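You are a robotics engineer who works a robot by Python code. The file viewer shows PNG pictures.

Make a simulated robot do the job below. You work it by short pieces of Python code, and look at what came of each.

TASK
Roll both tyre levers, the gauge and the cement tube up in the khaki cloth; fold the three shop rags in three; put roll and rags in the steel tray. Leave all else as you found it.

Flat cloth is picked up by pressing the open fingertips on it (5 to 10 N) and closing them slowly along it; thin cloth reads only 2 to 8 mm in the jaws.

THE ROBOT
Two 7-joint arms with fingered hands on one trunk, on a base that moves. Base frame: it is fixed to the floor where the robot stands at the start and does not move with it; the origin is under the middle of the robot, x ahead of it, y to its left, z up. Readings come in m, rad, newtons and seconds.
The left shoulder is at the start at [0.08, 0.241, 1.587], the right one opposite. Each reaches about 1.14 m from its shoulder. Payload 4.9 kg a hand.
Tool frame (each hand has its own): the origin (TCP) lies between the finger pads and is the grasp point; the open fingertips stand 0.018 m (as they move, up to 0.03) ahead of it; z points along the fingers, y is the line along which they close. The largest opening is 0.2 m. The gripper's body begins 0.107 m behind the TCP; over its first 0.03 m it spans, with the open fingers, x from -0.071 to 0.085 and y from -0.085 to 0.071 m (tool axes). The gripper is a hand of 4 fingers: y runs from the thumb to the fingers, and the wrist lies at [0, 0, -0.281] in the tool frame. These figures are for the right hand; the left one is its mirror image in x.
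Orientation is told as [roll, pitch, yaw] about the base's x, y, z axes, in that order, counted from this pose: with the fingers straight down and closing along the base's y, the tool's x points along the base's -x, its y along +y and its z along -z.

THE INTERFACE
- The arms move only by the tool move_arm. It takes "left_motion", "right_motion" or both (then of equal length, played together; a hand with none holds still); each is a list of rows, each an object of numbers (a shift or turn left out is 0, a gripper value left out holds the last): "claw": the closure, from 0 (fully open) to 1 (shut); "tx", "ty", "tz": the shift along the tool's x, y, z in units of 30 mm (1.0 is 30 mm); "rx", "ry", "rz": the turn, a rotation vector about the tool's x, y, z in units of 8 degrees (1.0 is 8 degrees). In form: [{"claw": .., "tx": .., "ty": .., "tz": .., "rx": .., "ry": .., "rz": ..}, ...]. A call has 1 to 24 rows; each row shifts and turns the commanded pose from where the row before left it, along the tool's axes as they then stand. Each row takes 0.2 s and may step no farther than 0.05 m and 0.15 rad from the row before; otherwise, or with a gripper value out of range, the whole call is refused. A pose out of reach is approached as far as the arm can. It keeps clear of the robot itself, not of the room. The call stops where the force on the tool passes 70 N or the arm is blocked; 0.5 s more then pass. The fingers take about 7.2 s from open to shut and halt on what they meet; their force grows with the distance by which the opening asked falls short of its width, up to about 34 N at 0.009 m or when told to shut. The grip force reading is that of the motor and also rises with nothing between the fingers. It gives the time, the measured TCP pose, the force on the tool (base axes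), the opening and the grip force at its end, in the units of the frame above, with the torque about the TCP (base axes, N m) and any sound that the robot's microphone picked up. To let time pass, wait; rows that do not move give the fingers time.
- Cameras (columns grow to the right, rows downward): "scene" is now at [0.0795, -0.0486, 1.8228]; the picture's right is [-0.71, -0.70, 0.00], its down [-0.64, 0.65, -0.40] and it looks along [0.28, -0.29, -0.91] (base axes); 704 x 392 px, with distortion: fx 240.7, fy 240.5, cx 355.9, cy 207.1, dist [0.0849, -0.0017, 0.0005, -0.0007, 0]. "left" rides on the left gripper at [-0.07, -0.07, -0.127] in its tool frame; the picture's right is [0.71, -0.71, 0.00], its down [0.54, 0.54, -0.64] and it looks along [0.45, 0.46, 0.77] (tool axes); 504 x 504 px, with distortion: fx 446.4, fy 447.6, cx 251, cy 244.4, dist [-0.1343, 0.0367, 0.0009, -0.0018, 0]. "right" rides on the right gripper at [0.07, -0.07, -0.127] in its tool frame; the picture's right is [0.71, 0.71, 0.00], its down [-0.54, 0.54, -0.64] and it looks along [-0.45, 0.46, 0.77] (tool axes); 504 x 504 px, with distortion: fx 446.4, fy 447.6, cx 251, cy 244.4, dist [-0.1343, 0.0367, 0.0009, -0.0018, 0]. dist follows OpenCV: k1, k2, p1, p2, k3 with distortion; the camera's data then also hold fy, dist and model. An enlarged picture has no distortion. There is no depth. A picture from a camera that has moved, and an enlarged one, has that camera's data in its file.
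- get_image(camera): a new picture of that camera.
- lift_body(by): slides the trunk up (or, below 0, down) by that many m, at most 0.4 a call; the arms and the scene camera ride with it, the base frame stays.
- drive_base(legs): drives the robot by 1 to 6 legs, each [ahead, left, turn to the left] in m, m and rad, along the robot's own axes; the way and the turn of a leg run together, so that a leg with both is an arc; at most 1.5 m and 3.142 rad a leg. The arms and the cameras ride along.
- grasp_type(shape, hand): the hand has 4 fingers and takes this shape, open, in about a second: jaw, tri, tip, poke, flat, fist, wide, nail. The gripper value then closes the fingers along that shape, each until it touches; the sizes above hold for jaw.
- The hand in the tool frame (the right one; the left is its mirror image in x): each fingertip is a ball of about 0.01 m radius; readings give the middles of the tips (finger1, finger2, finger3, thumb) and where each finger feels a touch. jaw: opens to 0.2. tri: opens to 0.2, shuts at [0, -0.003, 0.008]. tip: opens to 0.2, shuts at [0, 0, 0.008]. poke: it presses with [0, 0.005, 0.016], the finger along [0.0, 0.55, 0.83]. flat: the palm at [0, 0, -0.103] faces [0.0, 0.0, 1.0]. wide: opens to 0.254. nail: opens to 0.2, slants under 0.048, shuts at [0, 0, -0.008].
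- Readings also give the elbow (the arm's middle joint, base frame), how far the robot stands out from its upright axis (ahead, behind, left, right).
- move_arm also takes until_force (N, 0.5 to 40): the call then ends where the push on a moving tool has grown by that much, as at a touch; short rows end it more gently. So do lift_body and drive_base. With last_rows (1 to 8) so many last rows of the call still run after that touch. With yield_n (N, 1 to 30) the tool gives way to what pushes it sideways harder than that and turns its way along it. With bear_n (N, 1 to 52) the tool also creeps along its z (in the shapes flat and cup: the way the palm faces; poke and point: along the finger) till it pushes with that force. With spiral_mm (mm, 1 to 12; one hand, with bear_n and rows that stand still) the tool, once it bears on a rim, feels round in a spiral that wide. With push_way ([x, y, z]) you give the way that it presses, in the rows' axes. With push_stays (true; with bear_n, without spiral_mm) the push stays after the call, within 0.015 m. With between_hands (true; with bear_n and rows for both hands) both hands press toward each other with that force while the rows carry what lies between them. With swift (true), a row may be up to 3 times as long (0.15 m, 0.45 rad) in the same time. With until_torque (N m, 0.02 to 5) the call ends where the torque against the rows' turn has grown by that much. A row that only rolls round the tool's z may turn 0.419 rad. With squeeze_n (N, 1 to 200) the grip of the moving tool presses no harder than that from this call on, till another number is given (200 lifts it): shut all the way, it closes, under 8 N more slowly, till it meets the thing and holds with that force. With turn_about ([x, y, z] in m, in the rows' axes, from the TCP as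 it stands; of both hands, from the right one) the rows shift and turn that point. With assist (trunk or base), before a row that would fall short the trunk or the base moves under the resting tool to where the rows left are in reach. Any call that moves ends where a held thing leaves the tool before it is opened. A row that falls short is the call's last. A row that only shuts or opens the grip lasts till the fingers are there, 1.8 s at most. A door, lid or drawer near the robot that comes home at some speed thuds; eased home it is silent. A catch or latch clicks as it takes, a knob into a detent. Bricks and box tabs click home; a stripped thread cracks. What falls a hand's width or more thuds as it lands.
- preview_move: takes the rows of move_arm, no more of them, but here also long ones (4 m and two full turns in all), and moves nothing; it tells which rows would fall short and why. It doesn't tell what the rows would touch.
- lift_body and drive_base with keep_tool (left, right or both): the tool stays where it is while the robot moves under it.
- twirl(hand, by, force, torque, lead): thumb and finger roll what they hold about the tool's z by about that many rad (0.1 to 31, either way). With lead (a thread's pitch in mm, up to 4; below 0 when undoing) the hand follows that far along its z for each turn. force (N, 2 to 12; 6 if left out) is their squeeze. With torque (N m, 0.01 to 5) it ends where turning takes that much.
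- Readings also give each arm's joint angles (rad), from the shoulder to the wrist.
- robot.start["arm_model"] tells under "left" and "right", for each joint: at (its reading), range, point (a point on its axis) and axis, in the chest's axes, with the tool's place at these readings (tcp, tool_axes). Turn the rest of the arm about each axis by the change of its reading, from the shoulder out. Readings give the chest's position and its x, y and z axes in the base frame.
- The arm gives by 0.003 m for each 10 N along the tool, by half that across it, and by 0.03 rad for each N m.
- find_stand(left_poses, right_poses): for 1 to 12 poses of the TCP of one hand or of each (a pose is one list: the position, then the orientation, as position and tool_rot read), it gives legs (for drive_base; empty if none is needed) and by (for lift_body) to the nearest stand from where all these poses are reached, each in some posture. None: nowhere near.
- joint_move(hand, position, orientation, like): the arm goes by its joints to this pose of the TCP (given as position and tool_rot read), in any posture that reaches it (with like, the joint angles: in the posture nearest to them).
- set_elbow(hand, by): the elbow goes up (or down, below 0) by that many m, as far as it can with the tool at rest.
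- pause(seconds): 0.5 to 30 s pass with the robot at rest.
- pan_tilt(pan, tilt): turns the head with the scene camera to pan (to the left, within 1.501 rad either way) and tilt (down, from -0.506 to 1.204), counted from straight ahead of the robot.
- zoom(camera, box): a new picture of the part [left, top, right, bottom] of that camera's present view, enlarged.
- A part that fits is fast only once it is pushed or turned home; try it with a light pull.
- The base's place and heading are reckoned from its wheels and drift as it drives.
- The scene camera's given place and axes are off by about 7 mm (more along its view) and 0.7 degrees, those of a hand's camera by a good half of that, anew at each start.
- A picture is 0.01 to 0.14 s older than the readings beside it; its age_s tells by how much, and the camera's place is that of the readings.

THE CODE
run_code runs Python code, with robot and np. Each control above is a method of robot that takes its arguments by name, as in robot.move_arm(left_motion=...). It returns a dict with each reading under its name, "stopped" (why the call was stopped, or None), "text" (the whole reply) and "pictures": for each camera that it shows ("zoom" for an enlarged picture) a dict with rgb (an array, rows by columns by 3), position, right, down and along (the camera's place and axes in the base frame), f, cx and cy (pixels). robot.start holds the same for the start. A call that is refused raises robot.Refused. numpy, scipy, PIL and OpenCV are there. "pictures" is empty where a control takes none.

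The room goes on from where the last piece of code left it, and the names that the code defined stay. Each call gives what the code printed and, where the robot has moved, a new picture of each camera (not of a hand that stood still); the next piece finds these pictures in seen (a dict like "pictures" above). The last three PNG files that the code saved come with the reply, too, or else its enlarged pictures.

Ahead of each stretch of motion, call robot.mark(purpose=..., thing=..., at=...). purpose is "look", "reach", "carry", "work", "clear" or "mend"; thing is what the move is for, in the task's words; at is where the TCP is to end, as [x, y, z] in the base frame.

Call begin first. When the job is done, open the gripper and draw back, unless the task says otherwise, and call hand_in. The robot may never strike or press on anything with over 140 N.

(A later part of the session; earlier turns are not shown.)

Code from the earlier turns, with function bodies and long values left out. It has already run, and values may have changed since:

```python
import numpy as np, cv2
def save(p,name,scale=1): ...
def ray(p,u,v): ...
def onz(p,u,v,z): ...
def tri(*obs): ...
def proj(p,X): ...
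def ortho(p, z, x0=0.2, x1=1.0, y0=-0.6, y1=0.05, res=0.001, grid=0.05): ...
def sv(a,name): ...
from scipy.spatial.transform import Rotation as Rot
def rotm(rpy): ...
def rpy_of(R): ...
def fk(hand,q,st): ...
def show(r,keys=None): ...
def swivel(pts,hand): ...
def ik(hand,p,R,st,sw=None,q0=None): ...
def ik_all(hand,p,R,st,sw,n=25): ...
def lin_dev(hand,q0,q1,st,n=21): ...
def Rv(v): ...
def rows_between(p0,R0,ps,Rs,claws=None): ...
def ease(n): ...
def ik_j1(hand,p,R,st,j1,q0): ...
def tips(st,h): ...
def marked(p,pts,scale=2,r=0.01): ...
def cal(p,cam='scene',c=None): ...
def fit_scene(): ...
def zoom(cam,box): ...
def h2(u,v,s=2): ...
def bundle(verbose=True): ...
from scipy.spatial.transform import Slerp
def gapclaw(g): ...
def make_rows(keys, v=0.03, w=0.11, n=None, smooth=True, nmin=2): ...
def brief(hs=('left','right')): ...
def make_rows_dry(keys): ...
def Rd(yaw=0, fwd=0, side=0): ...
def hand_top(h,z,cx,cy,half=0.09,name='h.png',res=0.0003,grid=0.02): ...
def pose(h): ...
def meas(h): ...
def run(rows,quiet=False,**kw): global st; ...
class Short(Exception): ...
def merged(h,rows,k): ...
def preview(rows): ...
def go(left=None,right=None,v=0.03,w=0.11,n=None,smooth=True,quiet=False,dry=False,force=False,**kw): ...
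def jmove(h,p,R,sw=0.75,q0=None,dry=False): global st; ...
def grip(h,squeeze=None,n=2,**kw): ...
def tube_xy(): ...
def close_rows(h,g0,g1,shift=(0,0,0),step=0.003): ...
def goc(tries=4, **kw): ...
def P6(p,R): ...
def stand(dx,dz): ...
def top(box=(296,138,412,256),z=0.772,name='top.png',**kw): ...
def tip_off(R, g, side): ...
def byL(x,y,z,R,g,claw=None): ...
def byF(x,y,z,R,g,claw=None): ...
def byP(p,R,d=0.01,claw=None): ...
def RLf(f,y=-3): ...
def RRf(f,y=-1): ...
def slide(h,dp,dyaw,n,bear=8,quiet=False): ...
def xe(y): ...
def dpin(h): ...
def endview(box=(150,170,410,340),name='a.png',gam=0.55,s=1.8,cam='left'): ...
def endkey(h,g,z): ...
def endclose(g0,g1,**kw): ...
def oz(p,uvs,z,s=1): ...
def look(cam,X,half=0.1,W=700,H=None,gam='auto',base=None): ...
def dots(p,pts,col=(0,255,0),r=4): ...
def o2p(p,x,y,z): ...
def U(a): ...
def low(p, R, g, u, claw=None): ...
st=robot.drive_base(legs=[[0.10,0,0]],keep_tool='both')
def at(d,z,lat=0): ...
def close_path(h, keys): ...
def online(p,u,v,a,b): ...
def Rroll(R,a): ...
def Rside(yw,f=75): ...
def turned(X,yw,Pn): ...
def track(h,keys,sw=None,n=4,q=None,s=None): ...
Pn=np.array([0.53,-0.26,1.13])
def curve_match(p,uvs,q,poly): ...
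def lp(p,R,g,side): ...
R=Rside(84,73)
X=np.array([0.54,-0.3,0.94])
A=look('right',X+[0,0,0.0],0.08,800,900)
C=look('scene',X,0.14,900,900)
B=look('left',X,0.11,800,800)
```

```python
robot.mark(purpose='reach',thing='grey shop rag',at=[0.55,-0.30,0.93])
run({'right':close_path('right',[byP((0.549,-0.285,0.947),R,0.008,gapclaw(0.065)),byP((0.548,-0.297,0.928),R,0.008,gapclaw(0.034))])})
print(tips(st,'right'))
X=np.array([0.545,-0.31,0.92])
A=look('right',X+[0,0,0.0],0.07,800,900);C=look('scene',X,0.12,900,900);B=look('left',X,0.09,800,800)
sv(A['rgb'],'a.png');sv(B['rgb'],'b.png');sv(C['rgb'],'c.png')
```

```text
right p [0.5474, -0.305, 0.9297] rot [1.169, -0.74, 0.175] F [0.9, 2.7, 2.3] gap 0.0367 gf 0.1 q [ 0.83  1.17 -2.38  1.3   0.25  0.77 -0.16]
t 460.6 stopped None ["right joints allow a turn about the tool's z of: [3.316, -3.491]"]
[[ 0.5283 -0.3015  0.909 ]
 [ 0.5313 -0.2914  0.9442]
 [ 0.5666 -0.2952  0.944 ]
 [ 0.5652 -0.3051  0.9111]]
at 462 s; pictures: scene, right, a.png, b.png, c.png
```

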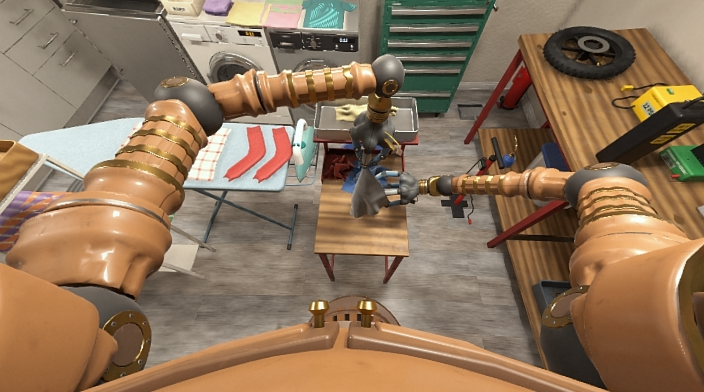

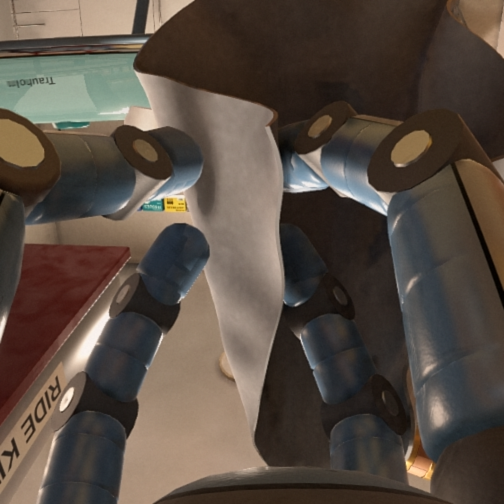

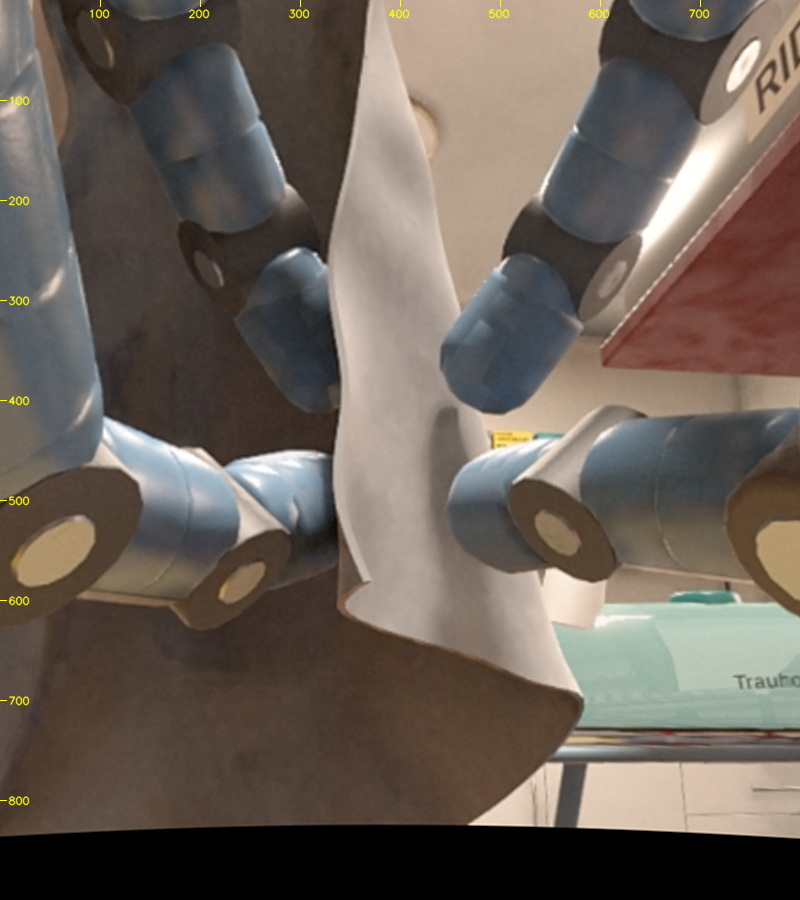

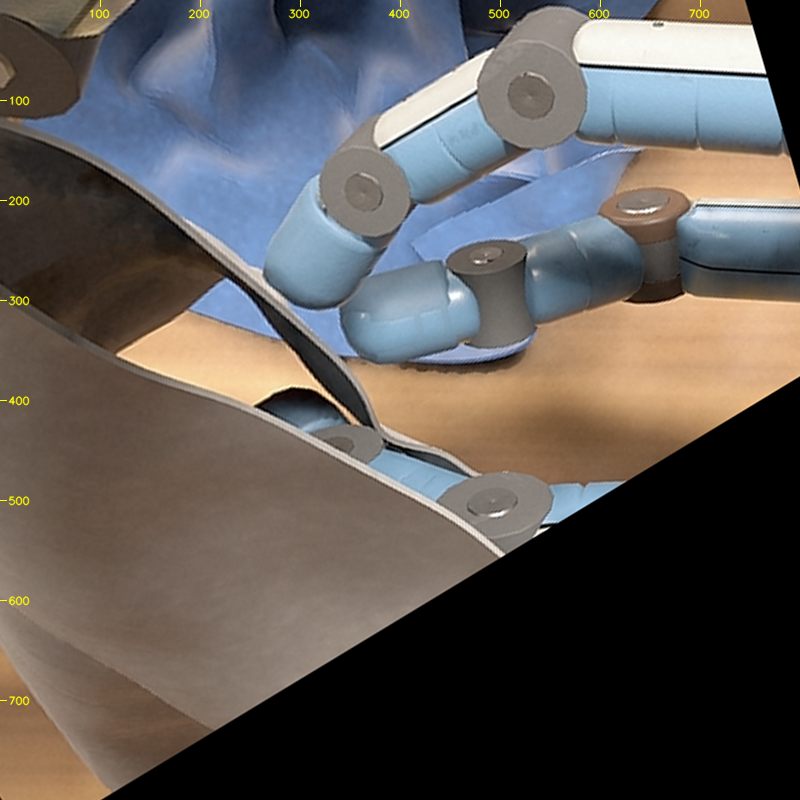

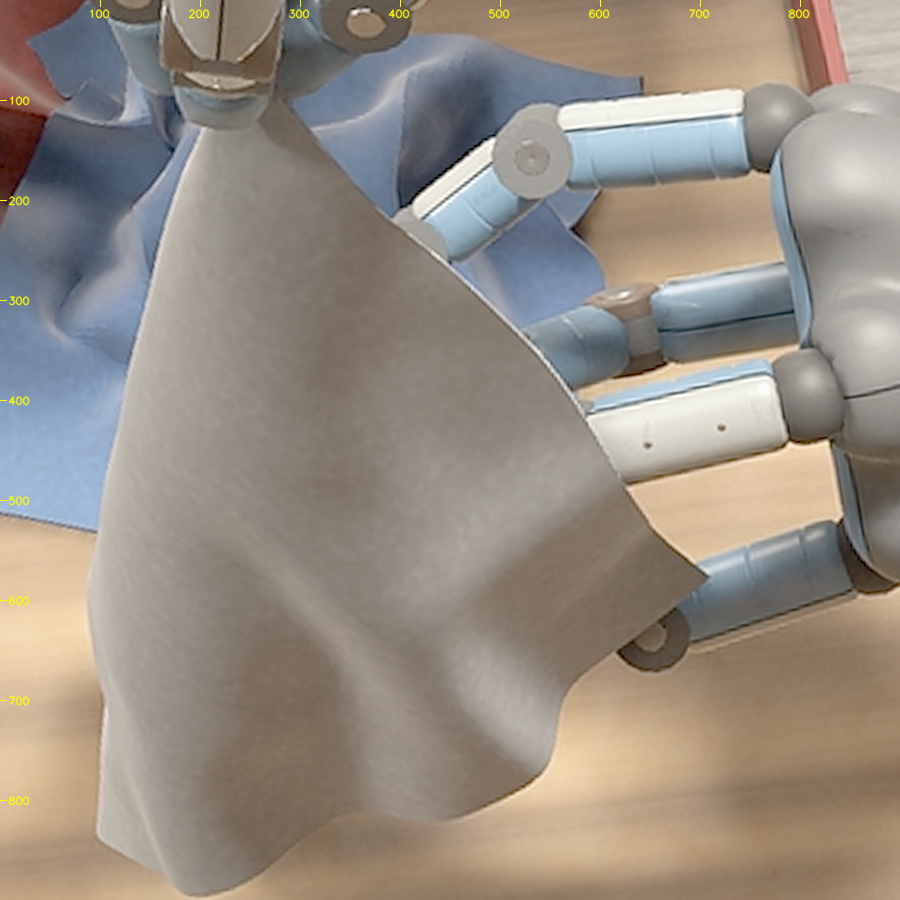

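```python
e=curve_match(A,((345,170),(330,240),(337,330),(342,390),(336,470),(350,540),(370,582)),B,((180,215),(250,280),(310,335),(360,385),(385,432),(430,445),(480,475),(520,495)))
Pp=np.array(st['right_position'])+0.008*R[:,2];up=np.cross(np.array([np.sin(np.radians(84)),-np.cos(np.radians(84)),0]),R[:,2]);print(up)
for x in e: print('depth in hand',round(-(x-Pp)@R[:,2],4),'up',round((x-Pp)@up,4))
print('dist from left pinch',np.linalg.norm(e[-1]-tips(st,'left').mean(0)))
```

```text
[ 0.5347 -0.3038  0.9809] [0.0, 0.0]
    [ 0.5317 -0.3075  0.9622] [0.0001, 0.0001]
    [ 0.5335 -0.3076  0.9434] [0.0001, 0.0001]
    [ 0.5348 -0.3075  0.9317] [0.0, 0.0]
    [ 0.5332 -0.3211  0.9127] [0.0, 0.0]
    [ 0.5356 -0.3208  0.9016] [0.0, 0.0]
    [ 0.5394 -0.3165  0.8958] [0.0001, 0.0001]
[0.0306 0.2908 0.9563]
depth in hand 0.0231 up 0.0489
depth in hand 0.0215 up 0.0298
depth in hand 0.0159 up 0.0119
depth in hand 0.0122 up 0.0008
depth in hand 0.0198 up -0.0214
depth in hand 0.016 up -0.0319
depth in hand 0.0098 up -0.036
dist from left pinch 0.24071610020500783
at 462 s; pictures: none, as the robot has not moved
```

```python
run({'right':close_path('right',[byP(Pp-0.012*up+0.002*R[:,2]+[-0.003,0,0],R,0.008,gapclaw(0.022)),byP(Pp-0.021*up+0.003*R[:,2]+[-0.004,0,0],R,0.008,gapclaw(0.013))])},quiet=True)
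X=Pp-0.02*up
A0=look('right',X,0.05,700,700)
grip('right',10,n=3)
A=look('right',X,0.05,700,700);B=look('left',X,0.07,800,800)
sv(np.hstack([A0['rgb'],A['rgb']]),'a.png');sv(B['rgb'],'b.png')
```

```text
right p [0.5432, -0.3085, 0.9079] rot [1.169, -0.74, 0.175] F [1.6, 3.1, 5.9] gap 0.0132 gf 10.1 q [ 0.84  1.11 -2.37  1.24  0.19  0.8  -0.14]
t 464.6 stopped None ['left_mean force: [-0.61, -0.72, -2.89]', 'right_mean force: [1.74, 2.98, 5.73]', "right joints allow a turn about the tool's z of: [3.316, -3.491]"]
at 465 s; pictures: scene, right, a.png, b.png
```

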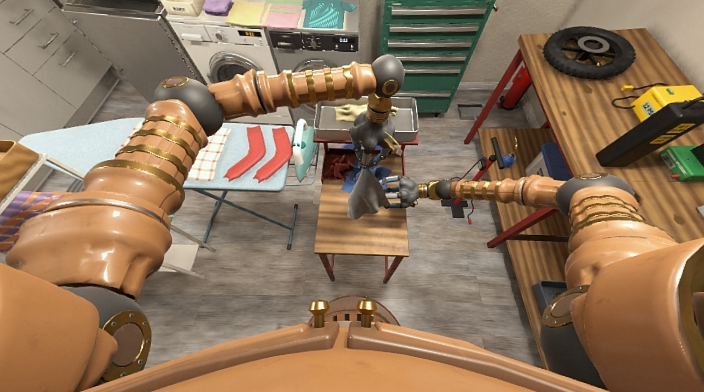

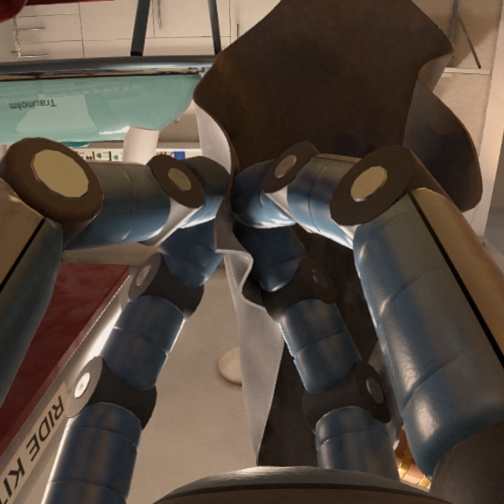

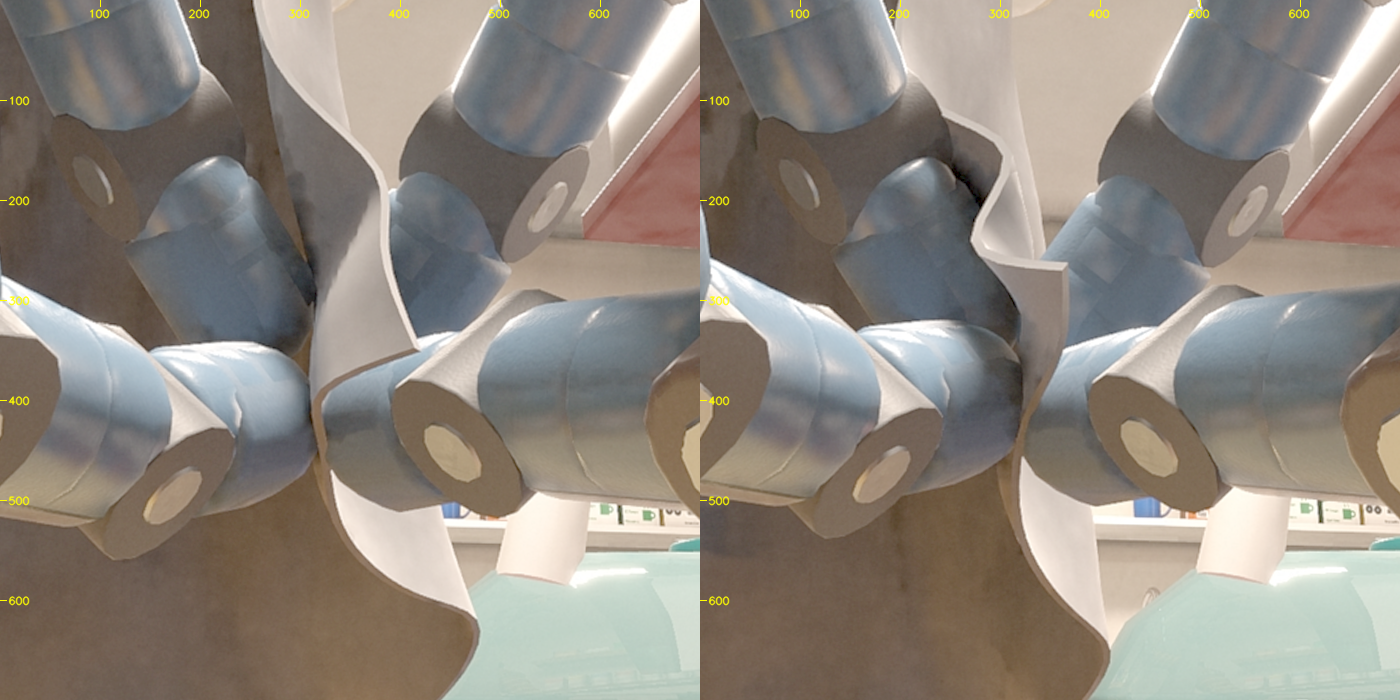

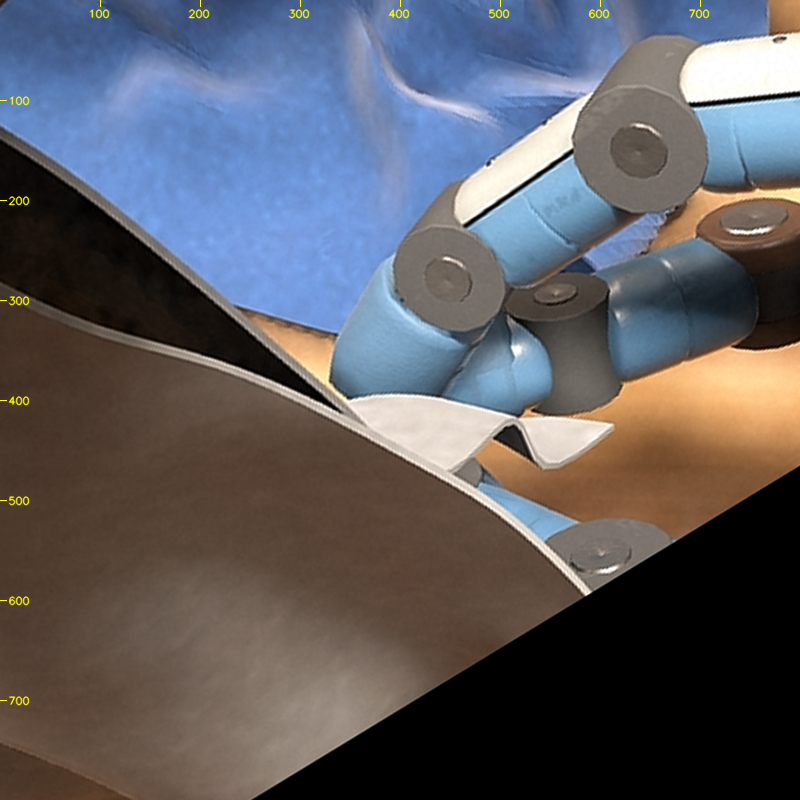

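```python
c=tri((A,366,265),(B,613,428));Pr=tips(st,'right').mean(0);print(c,'depth',-(c[0]-Pr)@R[:,2],'up',(c[0]-Pr)@up)
dl,dr=dpin('left'),dpin('right');Pl=tips(st,'left').mean(0);print(dl,dr,np.linalg.norm(Pl-Pr))
def RL(f,side=0,yw=-2): return Rv([0,0,np.radians(yw)])@Rd(135,f,side)
def RR(f,side=0,yw=-2): return Rv([0,0,np.radians(yw)])@Rd(45,f,side)
def slerp(Ra,Rb,t): return Slerp([0,1],Rot.from_matrix([Ra,Rb]))(t).as_matrix()
L=[];Rr=[];Rl0=pose('left')[1];Rr0=pose('right')[1]
for t in(0.25,0.5,0.75,1.0):
    th=np.radians(10+80*t);pl_=Pl+(np.array([0.53,-0.157,1.12])-Pl)*t
    L.append(byP(pl_,slerp(Rl0,RL(20,-12),t),dl));Rr.append(byP(pl_+0.221*np.array([0.05*(1-t)-0.03*t,-np.sin(th),-np.cos(th)]),slerp(Rr0,RR(20,4),t),dr))
robot.mark(purpose='work',thing='grey shop rag',at=[float(x) for x in Rr[-1][0]])
go(left=L,right=Rr,v=0.02,w=0.11,dry=True)
goc(left=L,right=Rr,v=0.02,w=0.11)
X=np.array([0.53,-0.27,1.0])
C=look('scene',X,0.2,900,800);sv(C['rgb'],'c.png')
```

```text
(array([ 0.5427, -0.3403,  0.9048]), [0.0, 0.0]) depth 0.03483207633097197 up -0.012183114323910822
0.011200000000000002 0.005475000000000001 0.227840284661039
rows 22 every row is in reach
left fingertips at the last pose, as now bent (base frame): [[0.523, -0.149, 1.115], [0.524, -0.163, 1.118], [0.538, -0.163, 1.121], [0.537, -0.149, 1.121]]
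right fingertips at the last pose, as now bent (base frame): [[0.515, -0.385, 1.117], [0.514, -0.37, 1.117], [0.531, -0.373, 1.123], [0.532, -0.388, 1.122]]
left p [0.5258, -0.1532, 1.1293] rot [-0.106, 0.396, 2.304] F [-2.1, -0.3, -3.9] gap 0.0 gf 10.2 q [ 0.72  1.6  -1.96  2.21  0.96 -1.03 -0.71]
right p [0.522, -0.379, 1.1247] rot [-0.201, -0.297, 0.782] F [-0.1, 1.4, 0.1] gap 0.0132 gf 9.9 q [ 0.49  2.1  -2.45  2.26  0.87 -0.62 -0.22]
t 470.6 stopped None ["left joints allow a turn about the tool's z of: [2.967, -4.712]", "right joints allow a turn about the tool's z of: [4.712, -0.349]"]
at 471 s; pictures: scene, right, left, c.png
```

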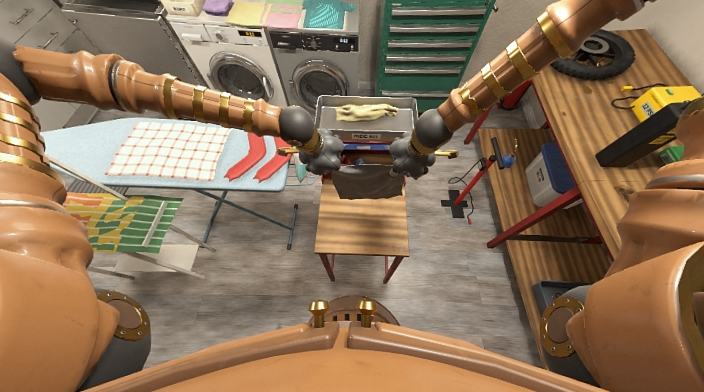

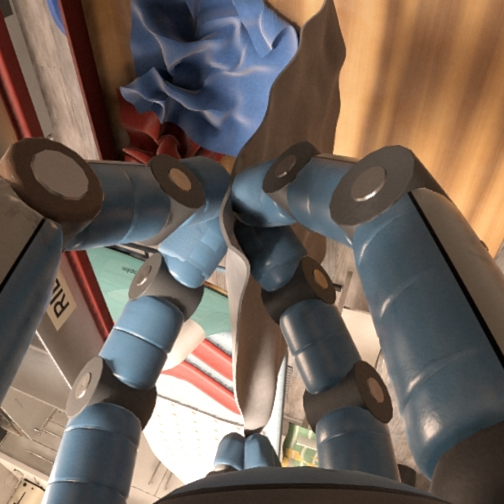

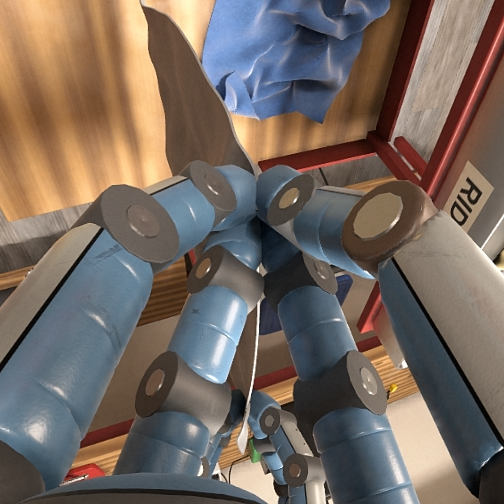

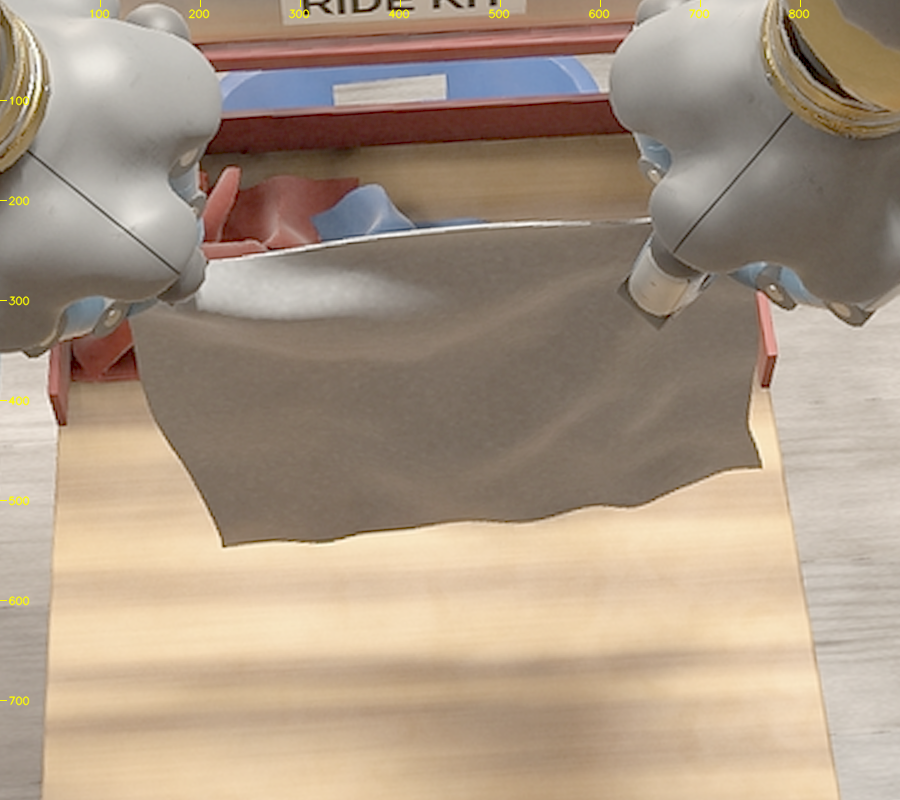

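```python
A=look('right',(0.52,-0.36,0.92),0.14,800,800);B=look('left',(0.51,-0.17,0.92),0.14,800,800)
sv(A['rgb'],'a.png');sv(B['rgb'],'b.png');print(st['left_elbow'],st['right_elbow'])
```

```text
[0.361, 0.291, 1.532] [0.376, -0.622, 1.736]
at 471 s; pictures: a.png, b.png
```

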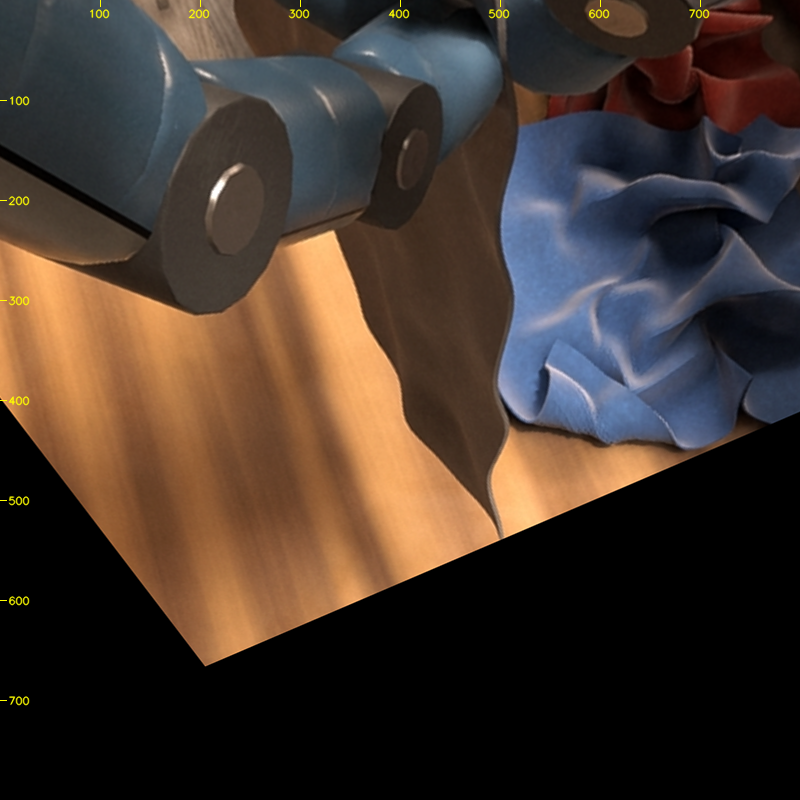

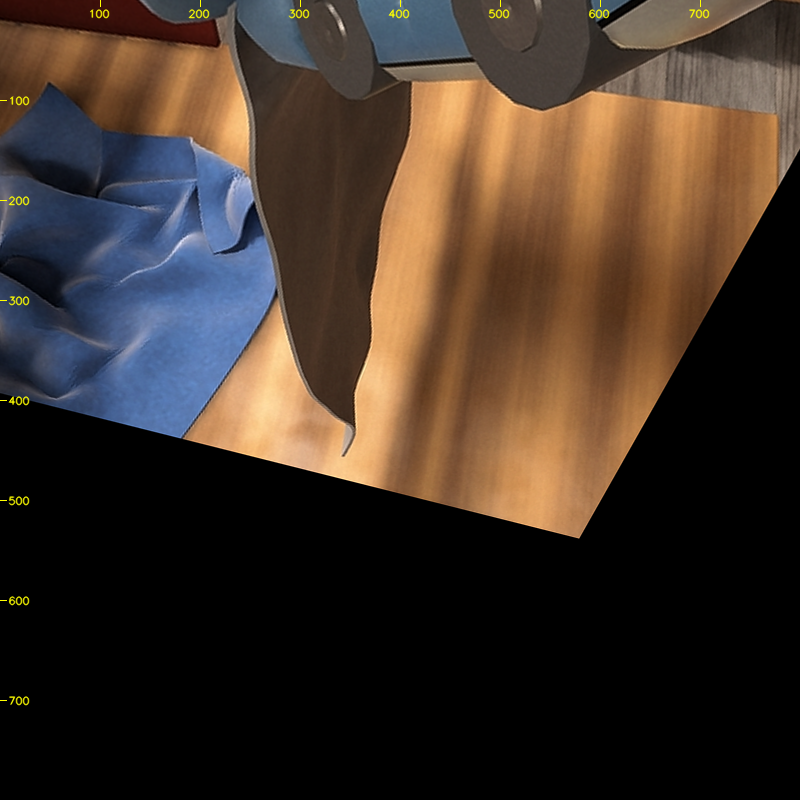

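```python
bl=tri((B,343,456),(C,222,546));br=tri((A,502,541),(C,762,467));print(bl,br,np.linalg.norm(bl[0]-br[0]))
print('pinches',tips(st,'left').mean(0),tips(st,'right').mean(0))
A=look('right',(0.525,-0.30,1.125),0.06,800,800);B=look('left',(0.53,-0.19,1.12),0.06,800,800)
sv(A['rgb'],'a.png');sv(B['rgb'],'b.png')
```

```text
(array([ 0.5297, -0.1588,  0.8854]), [0.0009, 0.0009]) (array([ 0.5317, -0.4199,  0.9182]), [0.0014, 0.0014]) 0.26315302735917373
pinches [ 0.5302 -0.1547  1.1191] [ 0.5231 -0.3786  1.1192]
at 471 s; pictures: a.png, b.png
```

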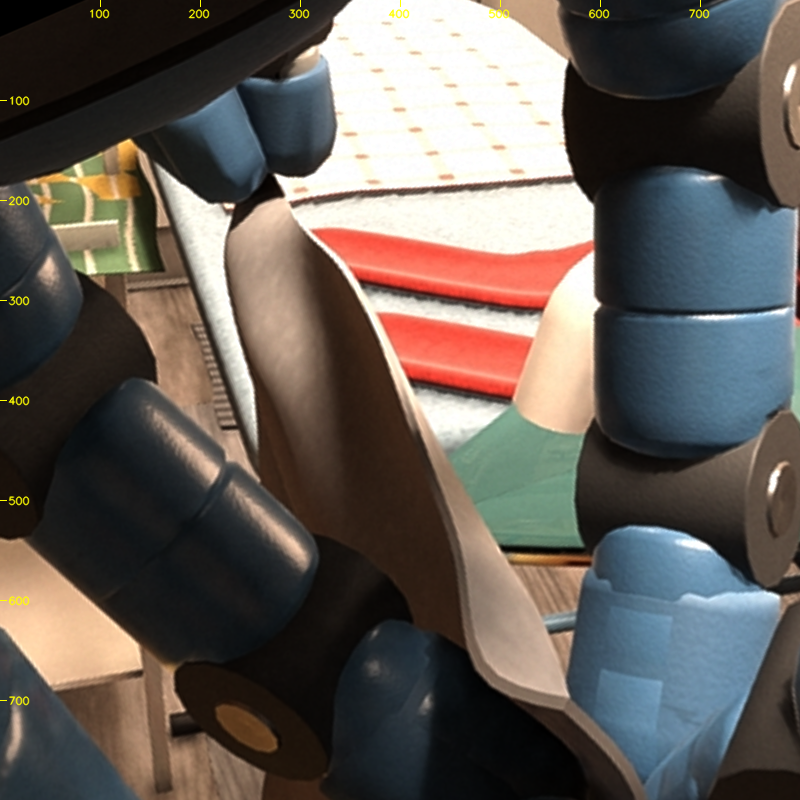

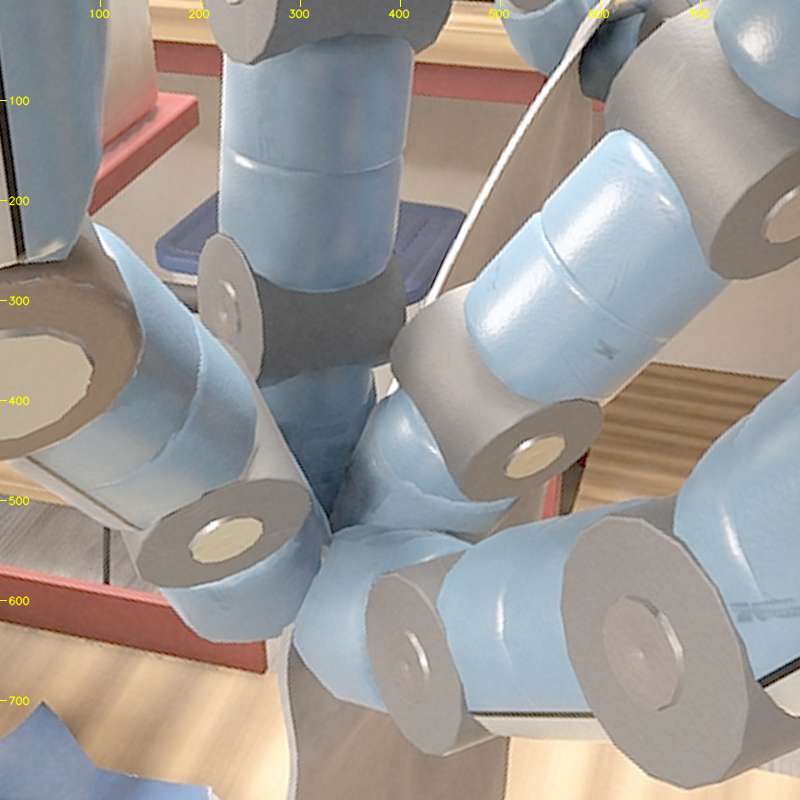

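```python
def tx(x,y): return x+0.027*(y+0.268)
yL,yR=-0.162,-0.3835
def pair(x,zL,f,dz=0.027,dx=0.0,sl=-12,sr=0):
    return byP((tx(x,yL),yL,zL),RL(f,sl),dl),byP((tx(x,yR)+dx,yR,zL-dz),RR(f,sr),dr)
K=[pair(0.56,1.30,35),pair(0.63,1.365,40),pair(0.708,1.36,38),pair(0.708,1.296,30),pair(0.778,1.227,22),pair(0.706,1.148,6),pair(0.772,1.088,3,0.0,-0.026)]
for h,i in(('left',0),('right',1)):
    track(h,[k[i] for k in K],sw=0.9)
go(left=[k[0] for k in K],right=[k[1] for k in K],dry=True)
```

```text
left [ 0.557 -0.16   1.309] [ 0.67  0.99 -1.23  2.34  0.73 -1.82 -1.18] e 0.0 sw 0.9
   left [ 0.626 -0.16   1.373] [ 0.59  1.07 -1.09  2.2   0.74 -1.78 -1.26] e 0.0 sw 0.9
   left [ 0.704 -0.16   1.369] [ 0.54  1.11 -1.06  1.97  0.76 -1.68 -1.38] e 0.0 sw 0.9
   left [ 0.705 -0.16   1.305] [ 0.54  1.08 -1.1   1.87  0.83 -1.66 -1.41] e 0.0 sw 0.9
   left [ 0.777 -0.16   1.237] [ 0.43  1.1  -1.08  1.52  0.89 -1.56 -1.58] e 0.0 sw 0.9
   left [ 0.708 -0.16   1.159] [ 0.43  1.04 -1.12  1.47  1.04 -1.68 -1.58] e 0.0 sw 0.9
   left [ 0.774 -0.16   1.099] [ 0.27  1.08 -1.06  1.06  1.03 -1.56 -1.79] e 0.0 sw 0.9
   right [ 0.554 -0.383  1.277] [ 0.86  0.94 -1.31  2.4   0.6  -1.97 -1.29] e 0.0 sw 0.9
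   right [ 0.623 -0.383  1.342] [ 0.75  1.03 -1.15  2.27  0.61 -1.93 -1.36] e 0.0 sw 0.9
   right [ 0.702 -0.383  1.337] [ 0.68  1.07 -1.1   2.03  0.62 -1.82 -1.45] e 0.0 sw 0.9
   right [ 0.702 -0.383  1.274] [ 0.68  1.03 -1.15  1.93  0.68 -1.81 -1.47] e 0.0 sw 0.9
   right [ 0.773 -0.383  1.205] [ 0.56  1.05 -1.11  1.57  0.72 -1.69 -1.6 ] e 0.0 sw 0.9
   right [ 0.702 -0.383  1.126] [ 0.57  0.99 -1.16  1.52  0.86 -1.8  -1.6 ] e 0.0 sw 0.9
   right [ 0.743 -0.383  1.093] [ 0.46  1.02 -1.12  1.28  0.86 -1.73 -1.71] e 0.0 sw 0.9
rows 27 every row is in reach
left fingertips at the last pose, as now bent (base frame): [[0.768, -0.155, 1.088], [0.769, -0.169, 1.089], [0.783, -0.169, 1.088], [0.783, -0.156, 1.088]]
right fingertips at the last pose, as now bent (base frame): [[0.734, -0.391, 1.088], [0.734, -0.376, 1.088], [0.751, -0.379, 1.089], [0.751, -0.394, 1.088]]
at 471 s; pictures: scene
```

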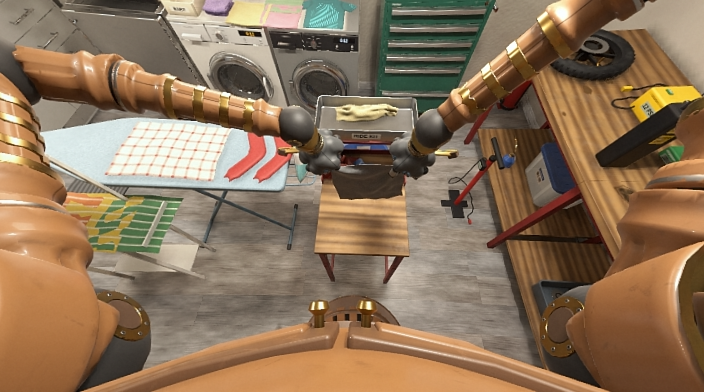

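```python
robot.mark(purpose='carry',thing='grey shop rag',at=[0.705,-0.383,1.29])
st=robot.set_elbow(hand='right',by=-0.28);print(st['right_elbow'],st['right_joint angles'],st['stopped'])
K=[pair(0.56,1.29,33),pair(0.635,1.365,40),pair(0.705,1.36,38),pair(0.712,1.315,32)]
goc(left=[k[0] for k in K],right=[k[1] for k in K],v=0.022,w=0.08)
robot.pause(seconds=0.6)
A=look('right',(0.72,-0.36,1.10),0.12,800,800);B=look('left',(0.72,-0.17,1.10),0.12,800,800);C=look('scene',(0.72,-0.27,1.15),0.22,1000,700)
sv(A['rgb'],'a.png');sv(B['rgb'],'b.png');sv(C['rgb'],'c.png')
```

```text
[0.301, -0.789, 1.449] [0.941, 1.405, -1.861, 2.264, 0.915, -1.34, -0.888] None
left p [0.7102, -0.1604, 1.3236] rot [-0.276, 0.543, 2.252] F [-2.3, 0.0, -3.0] gap 0.0 gf 10.5 q [ 0.67  1.81 -1.7   1.91  1.24 -0.99 -0.99]
right p [0.7076, -0.3846, 1.2921] rot [-0.417, -0.384, 0.831] F [-1.2, 1.7, 1.8] gap 0.0132 gf 10.1 q [ 0.79  1.59 -1.58  1.96  1.04 -1.37 -1.08]
t 478.7 stopped None ["left joints allow a turn about the tool's z of: [2.094, -6.283]", "right joints allow a turn about the tool's z of: [4.887, -2.094]"]
at 481 s; pictures: scene, right, left, a.png, b.png, c.png
```

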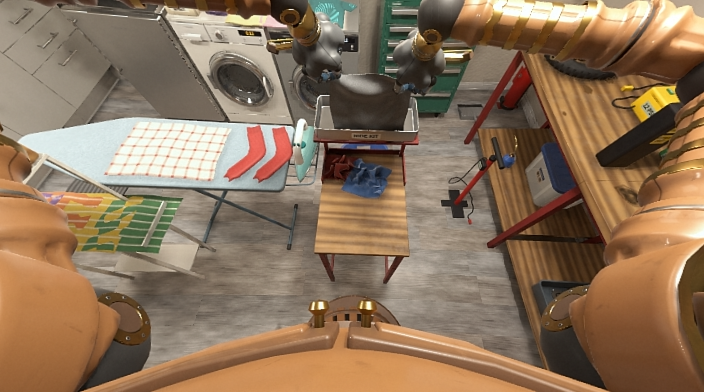

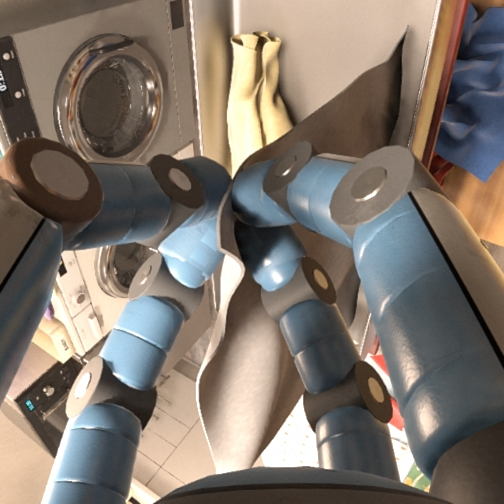

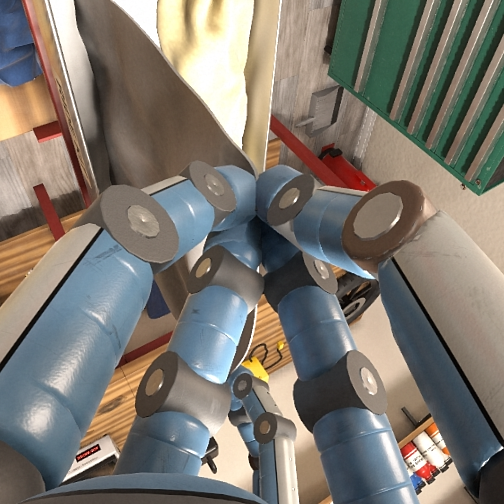

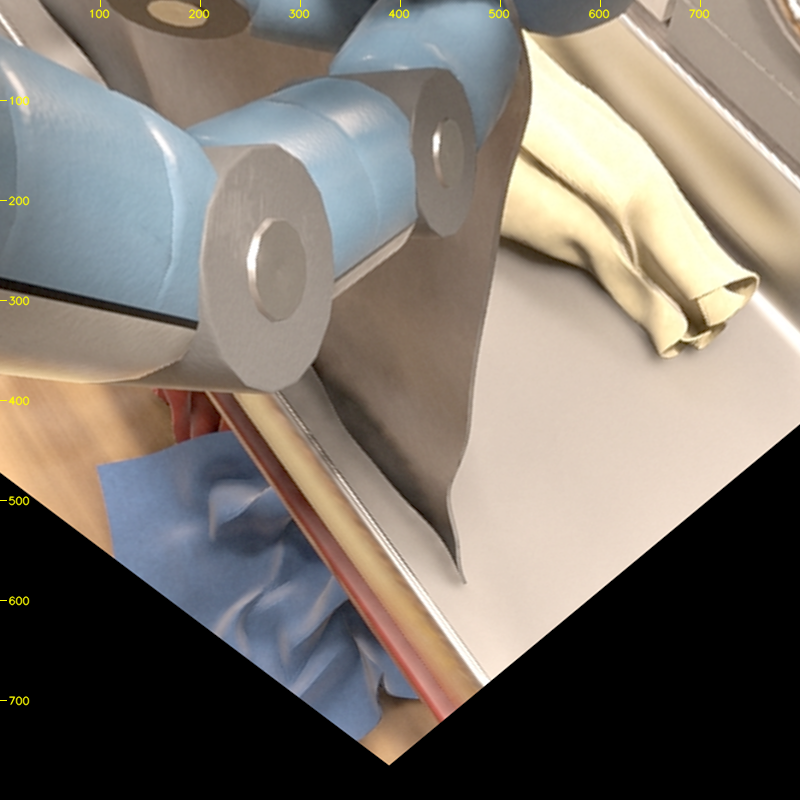

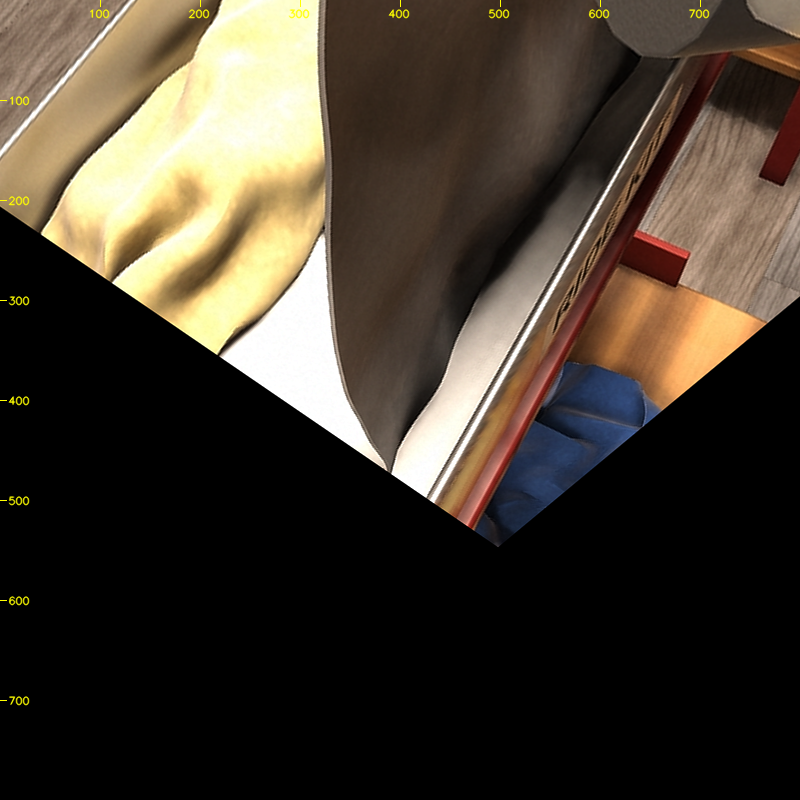

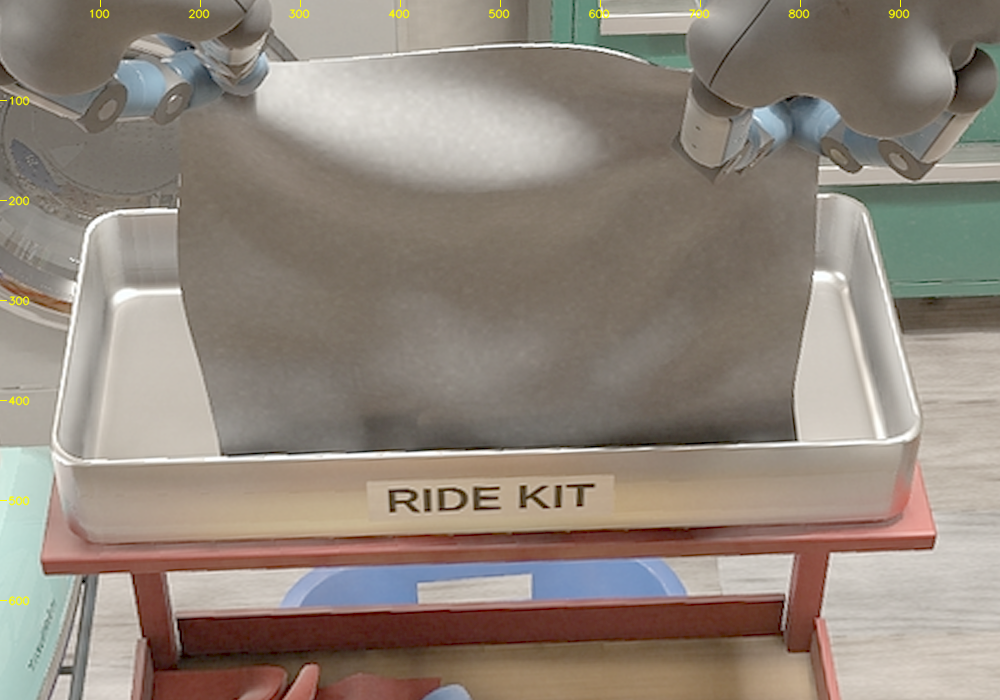

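```python
print('hem R',oz(A,((465,583),(400,490),(315,370)),1.082),'hem L',oz(B,((388,472),(445,380),(490,265),(640,60)),1.082))
print('rim R',oz(A,((487,680),(278,395)),1.114),'rim L',oz(B,((432,497),(680,62)),1.114))
print('rim C',oz(C,((90,461),(880,441),(56,430),(85,230),(918,410),(868,215)),1.114))
print('roll',oz(B,((220,355),(322,235)),1.066),oz(A,((505,240),(590,268),(660,355)),1.068))
```

```text
hem R [[0.705, -0.4125], [0.7071, -0.3775], [0.7097, -0.3277]] hem L [[0.7161, -0.1541], [0.7143, -0.1906], [0.7197, -0.2364], [0.7077, -0.3427]]
rim R [[0.6864, -0.4425], [0.6887, -0.3436]] rim L [[0.6957, -0.1416], [0.6901, -0.318]]
rim C [[0.6988, -0.0878], [0.6885, -0.4371], [0.7193, -0.0712], [0.8605, -0.073], [0.707, -0.4581], [0.847, -0.4625]]
roll [[0.7896, -0.172], [0.7819, -0.2304]] [[0.7981, -0.3179], [0.8147, -0.3451], [0.8107, -0.3859]]
at 481 s; pictures: none, as the robot has not moved
```

```python
robot.mark(purpose='work',thing='grey shop rag',at=[0.775,-0.383,1.205])
K=[pair(0.706,1.295,30),pair(0.722,1.274,28),pair(0.777,1.226,22)]
goc(left=[k[0] for k in K],right=[k[1] for k in K],v=0.010,w=0.06)
def three(z=1.08,half=0.1):
    global A,B,C
    A=look('right',(0.745,-0.38,z),half,800,800);B=look('left',(0.745,-0.16,z),half,800,800);C=look('scene',(0.75,-0.27,1.10),0.2,1100,650)
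    sv(A['rgb'],'a.png');sv(B['rgb'],'b.png');sv(C['rgb'],'c.png')
three()
```

```text
left p [0.7754, -0.1603, 1.2374] rot [-0.131, 0.424, 2.297] F [-1.4, 0.4, -3.0] gap 0.0 gf 9.8 q [ 0.53  1.66 -1.76  1.55  1.44 -0.99 -1.31]
right p [0.7712, -0.384, 1.2047] rot [-0.278, -0.269, 0.787] F [-0.8, 0.8, 1.2] gap 0.0132 gf 10.2 q [ 0.65  1.5  -1.64  1.6   1.16 -1.3  -1.3 ]
t 484.1 stopped None ["left joints allow a turn about the tool's z of: [1.571, -6.109]", "right joints allow a turn about the tool's z of: [5.934, -1.745]"]
at 486 s; pictures: scene, right, left, a.png, b.png, c.png
```

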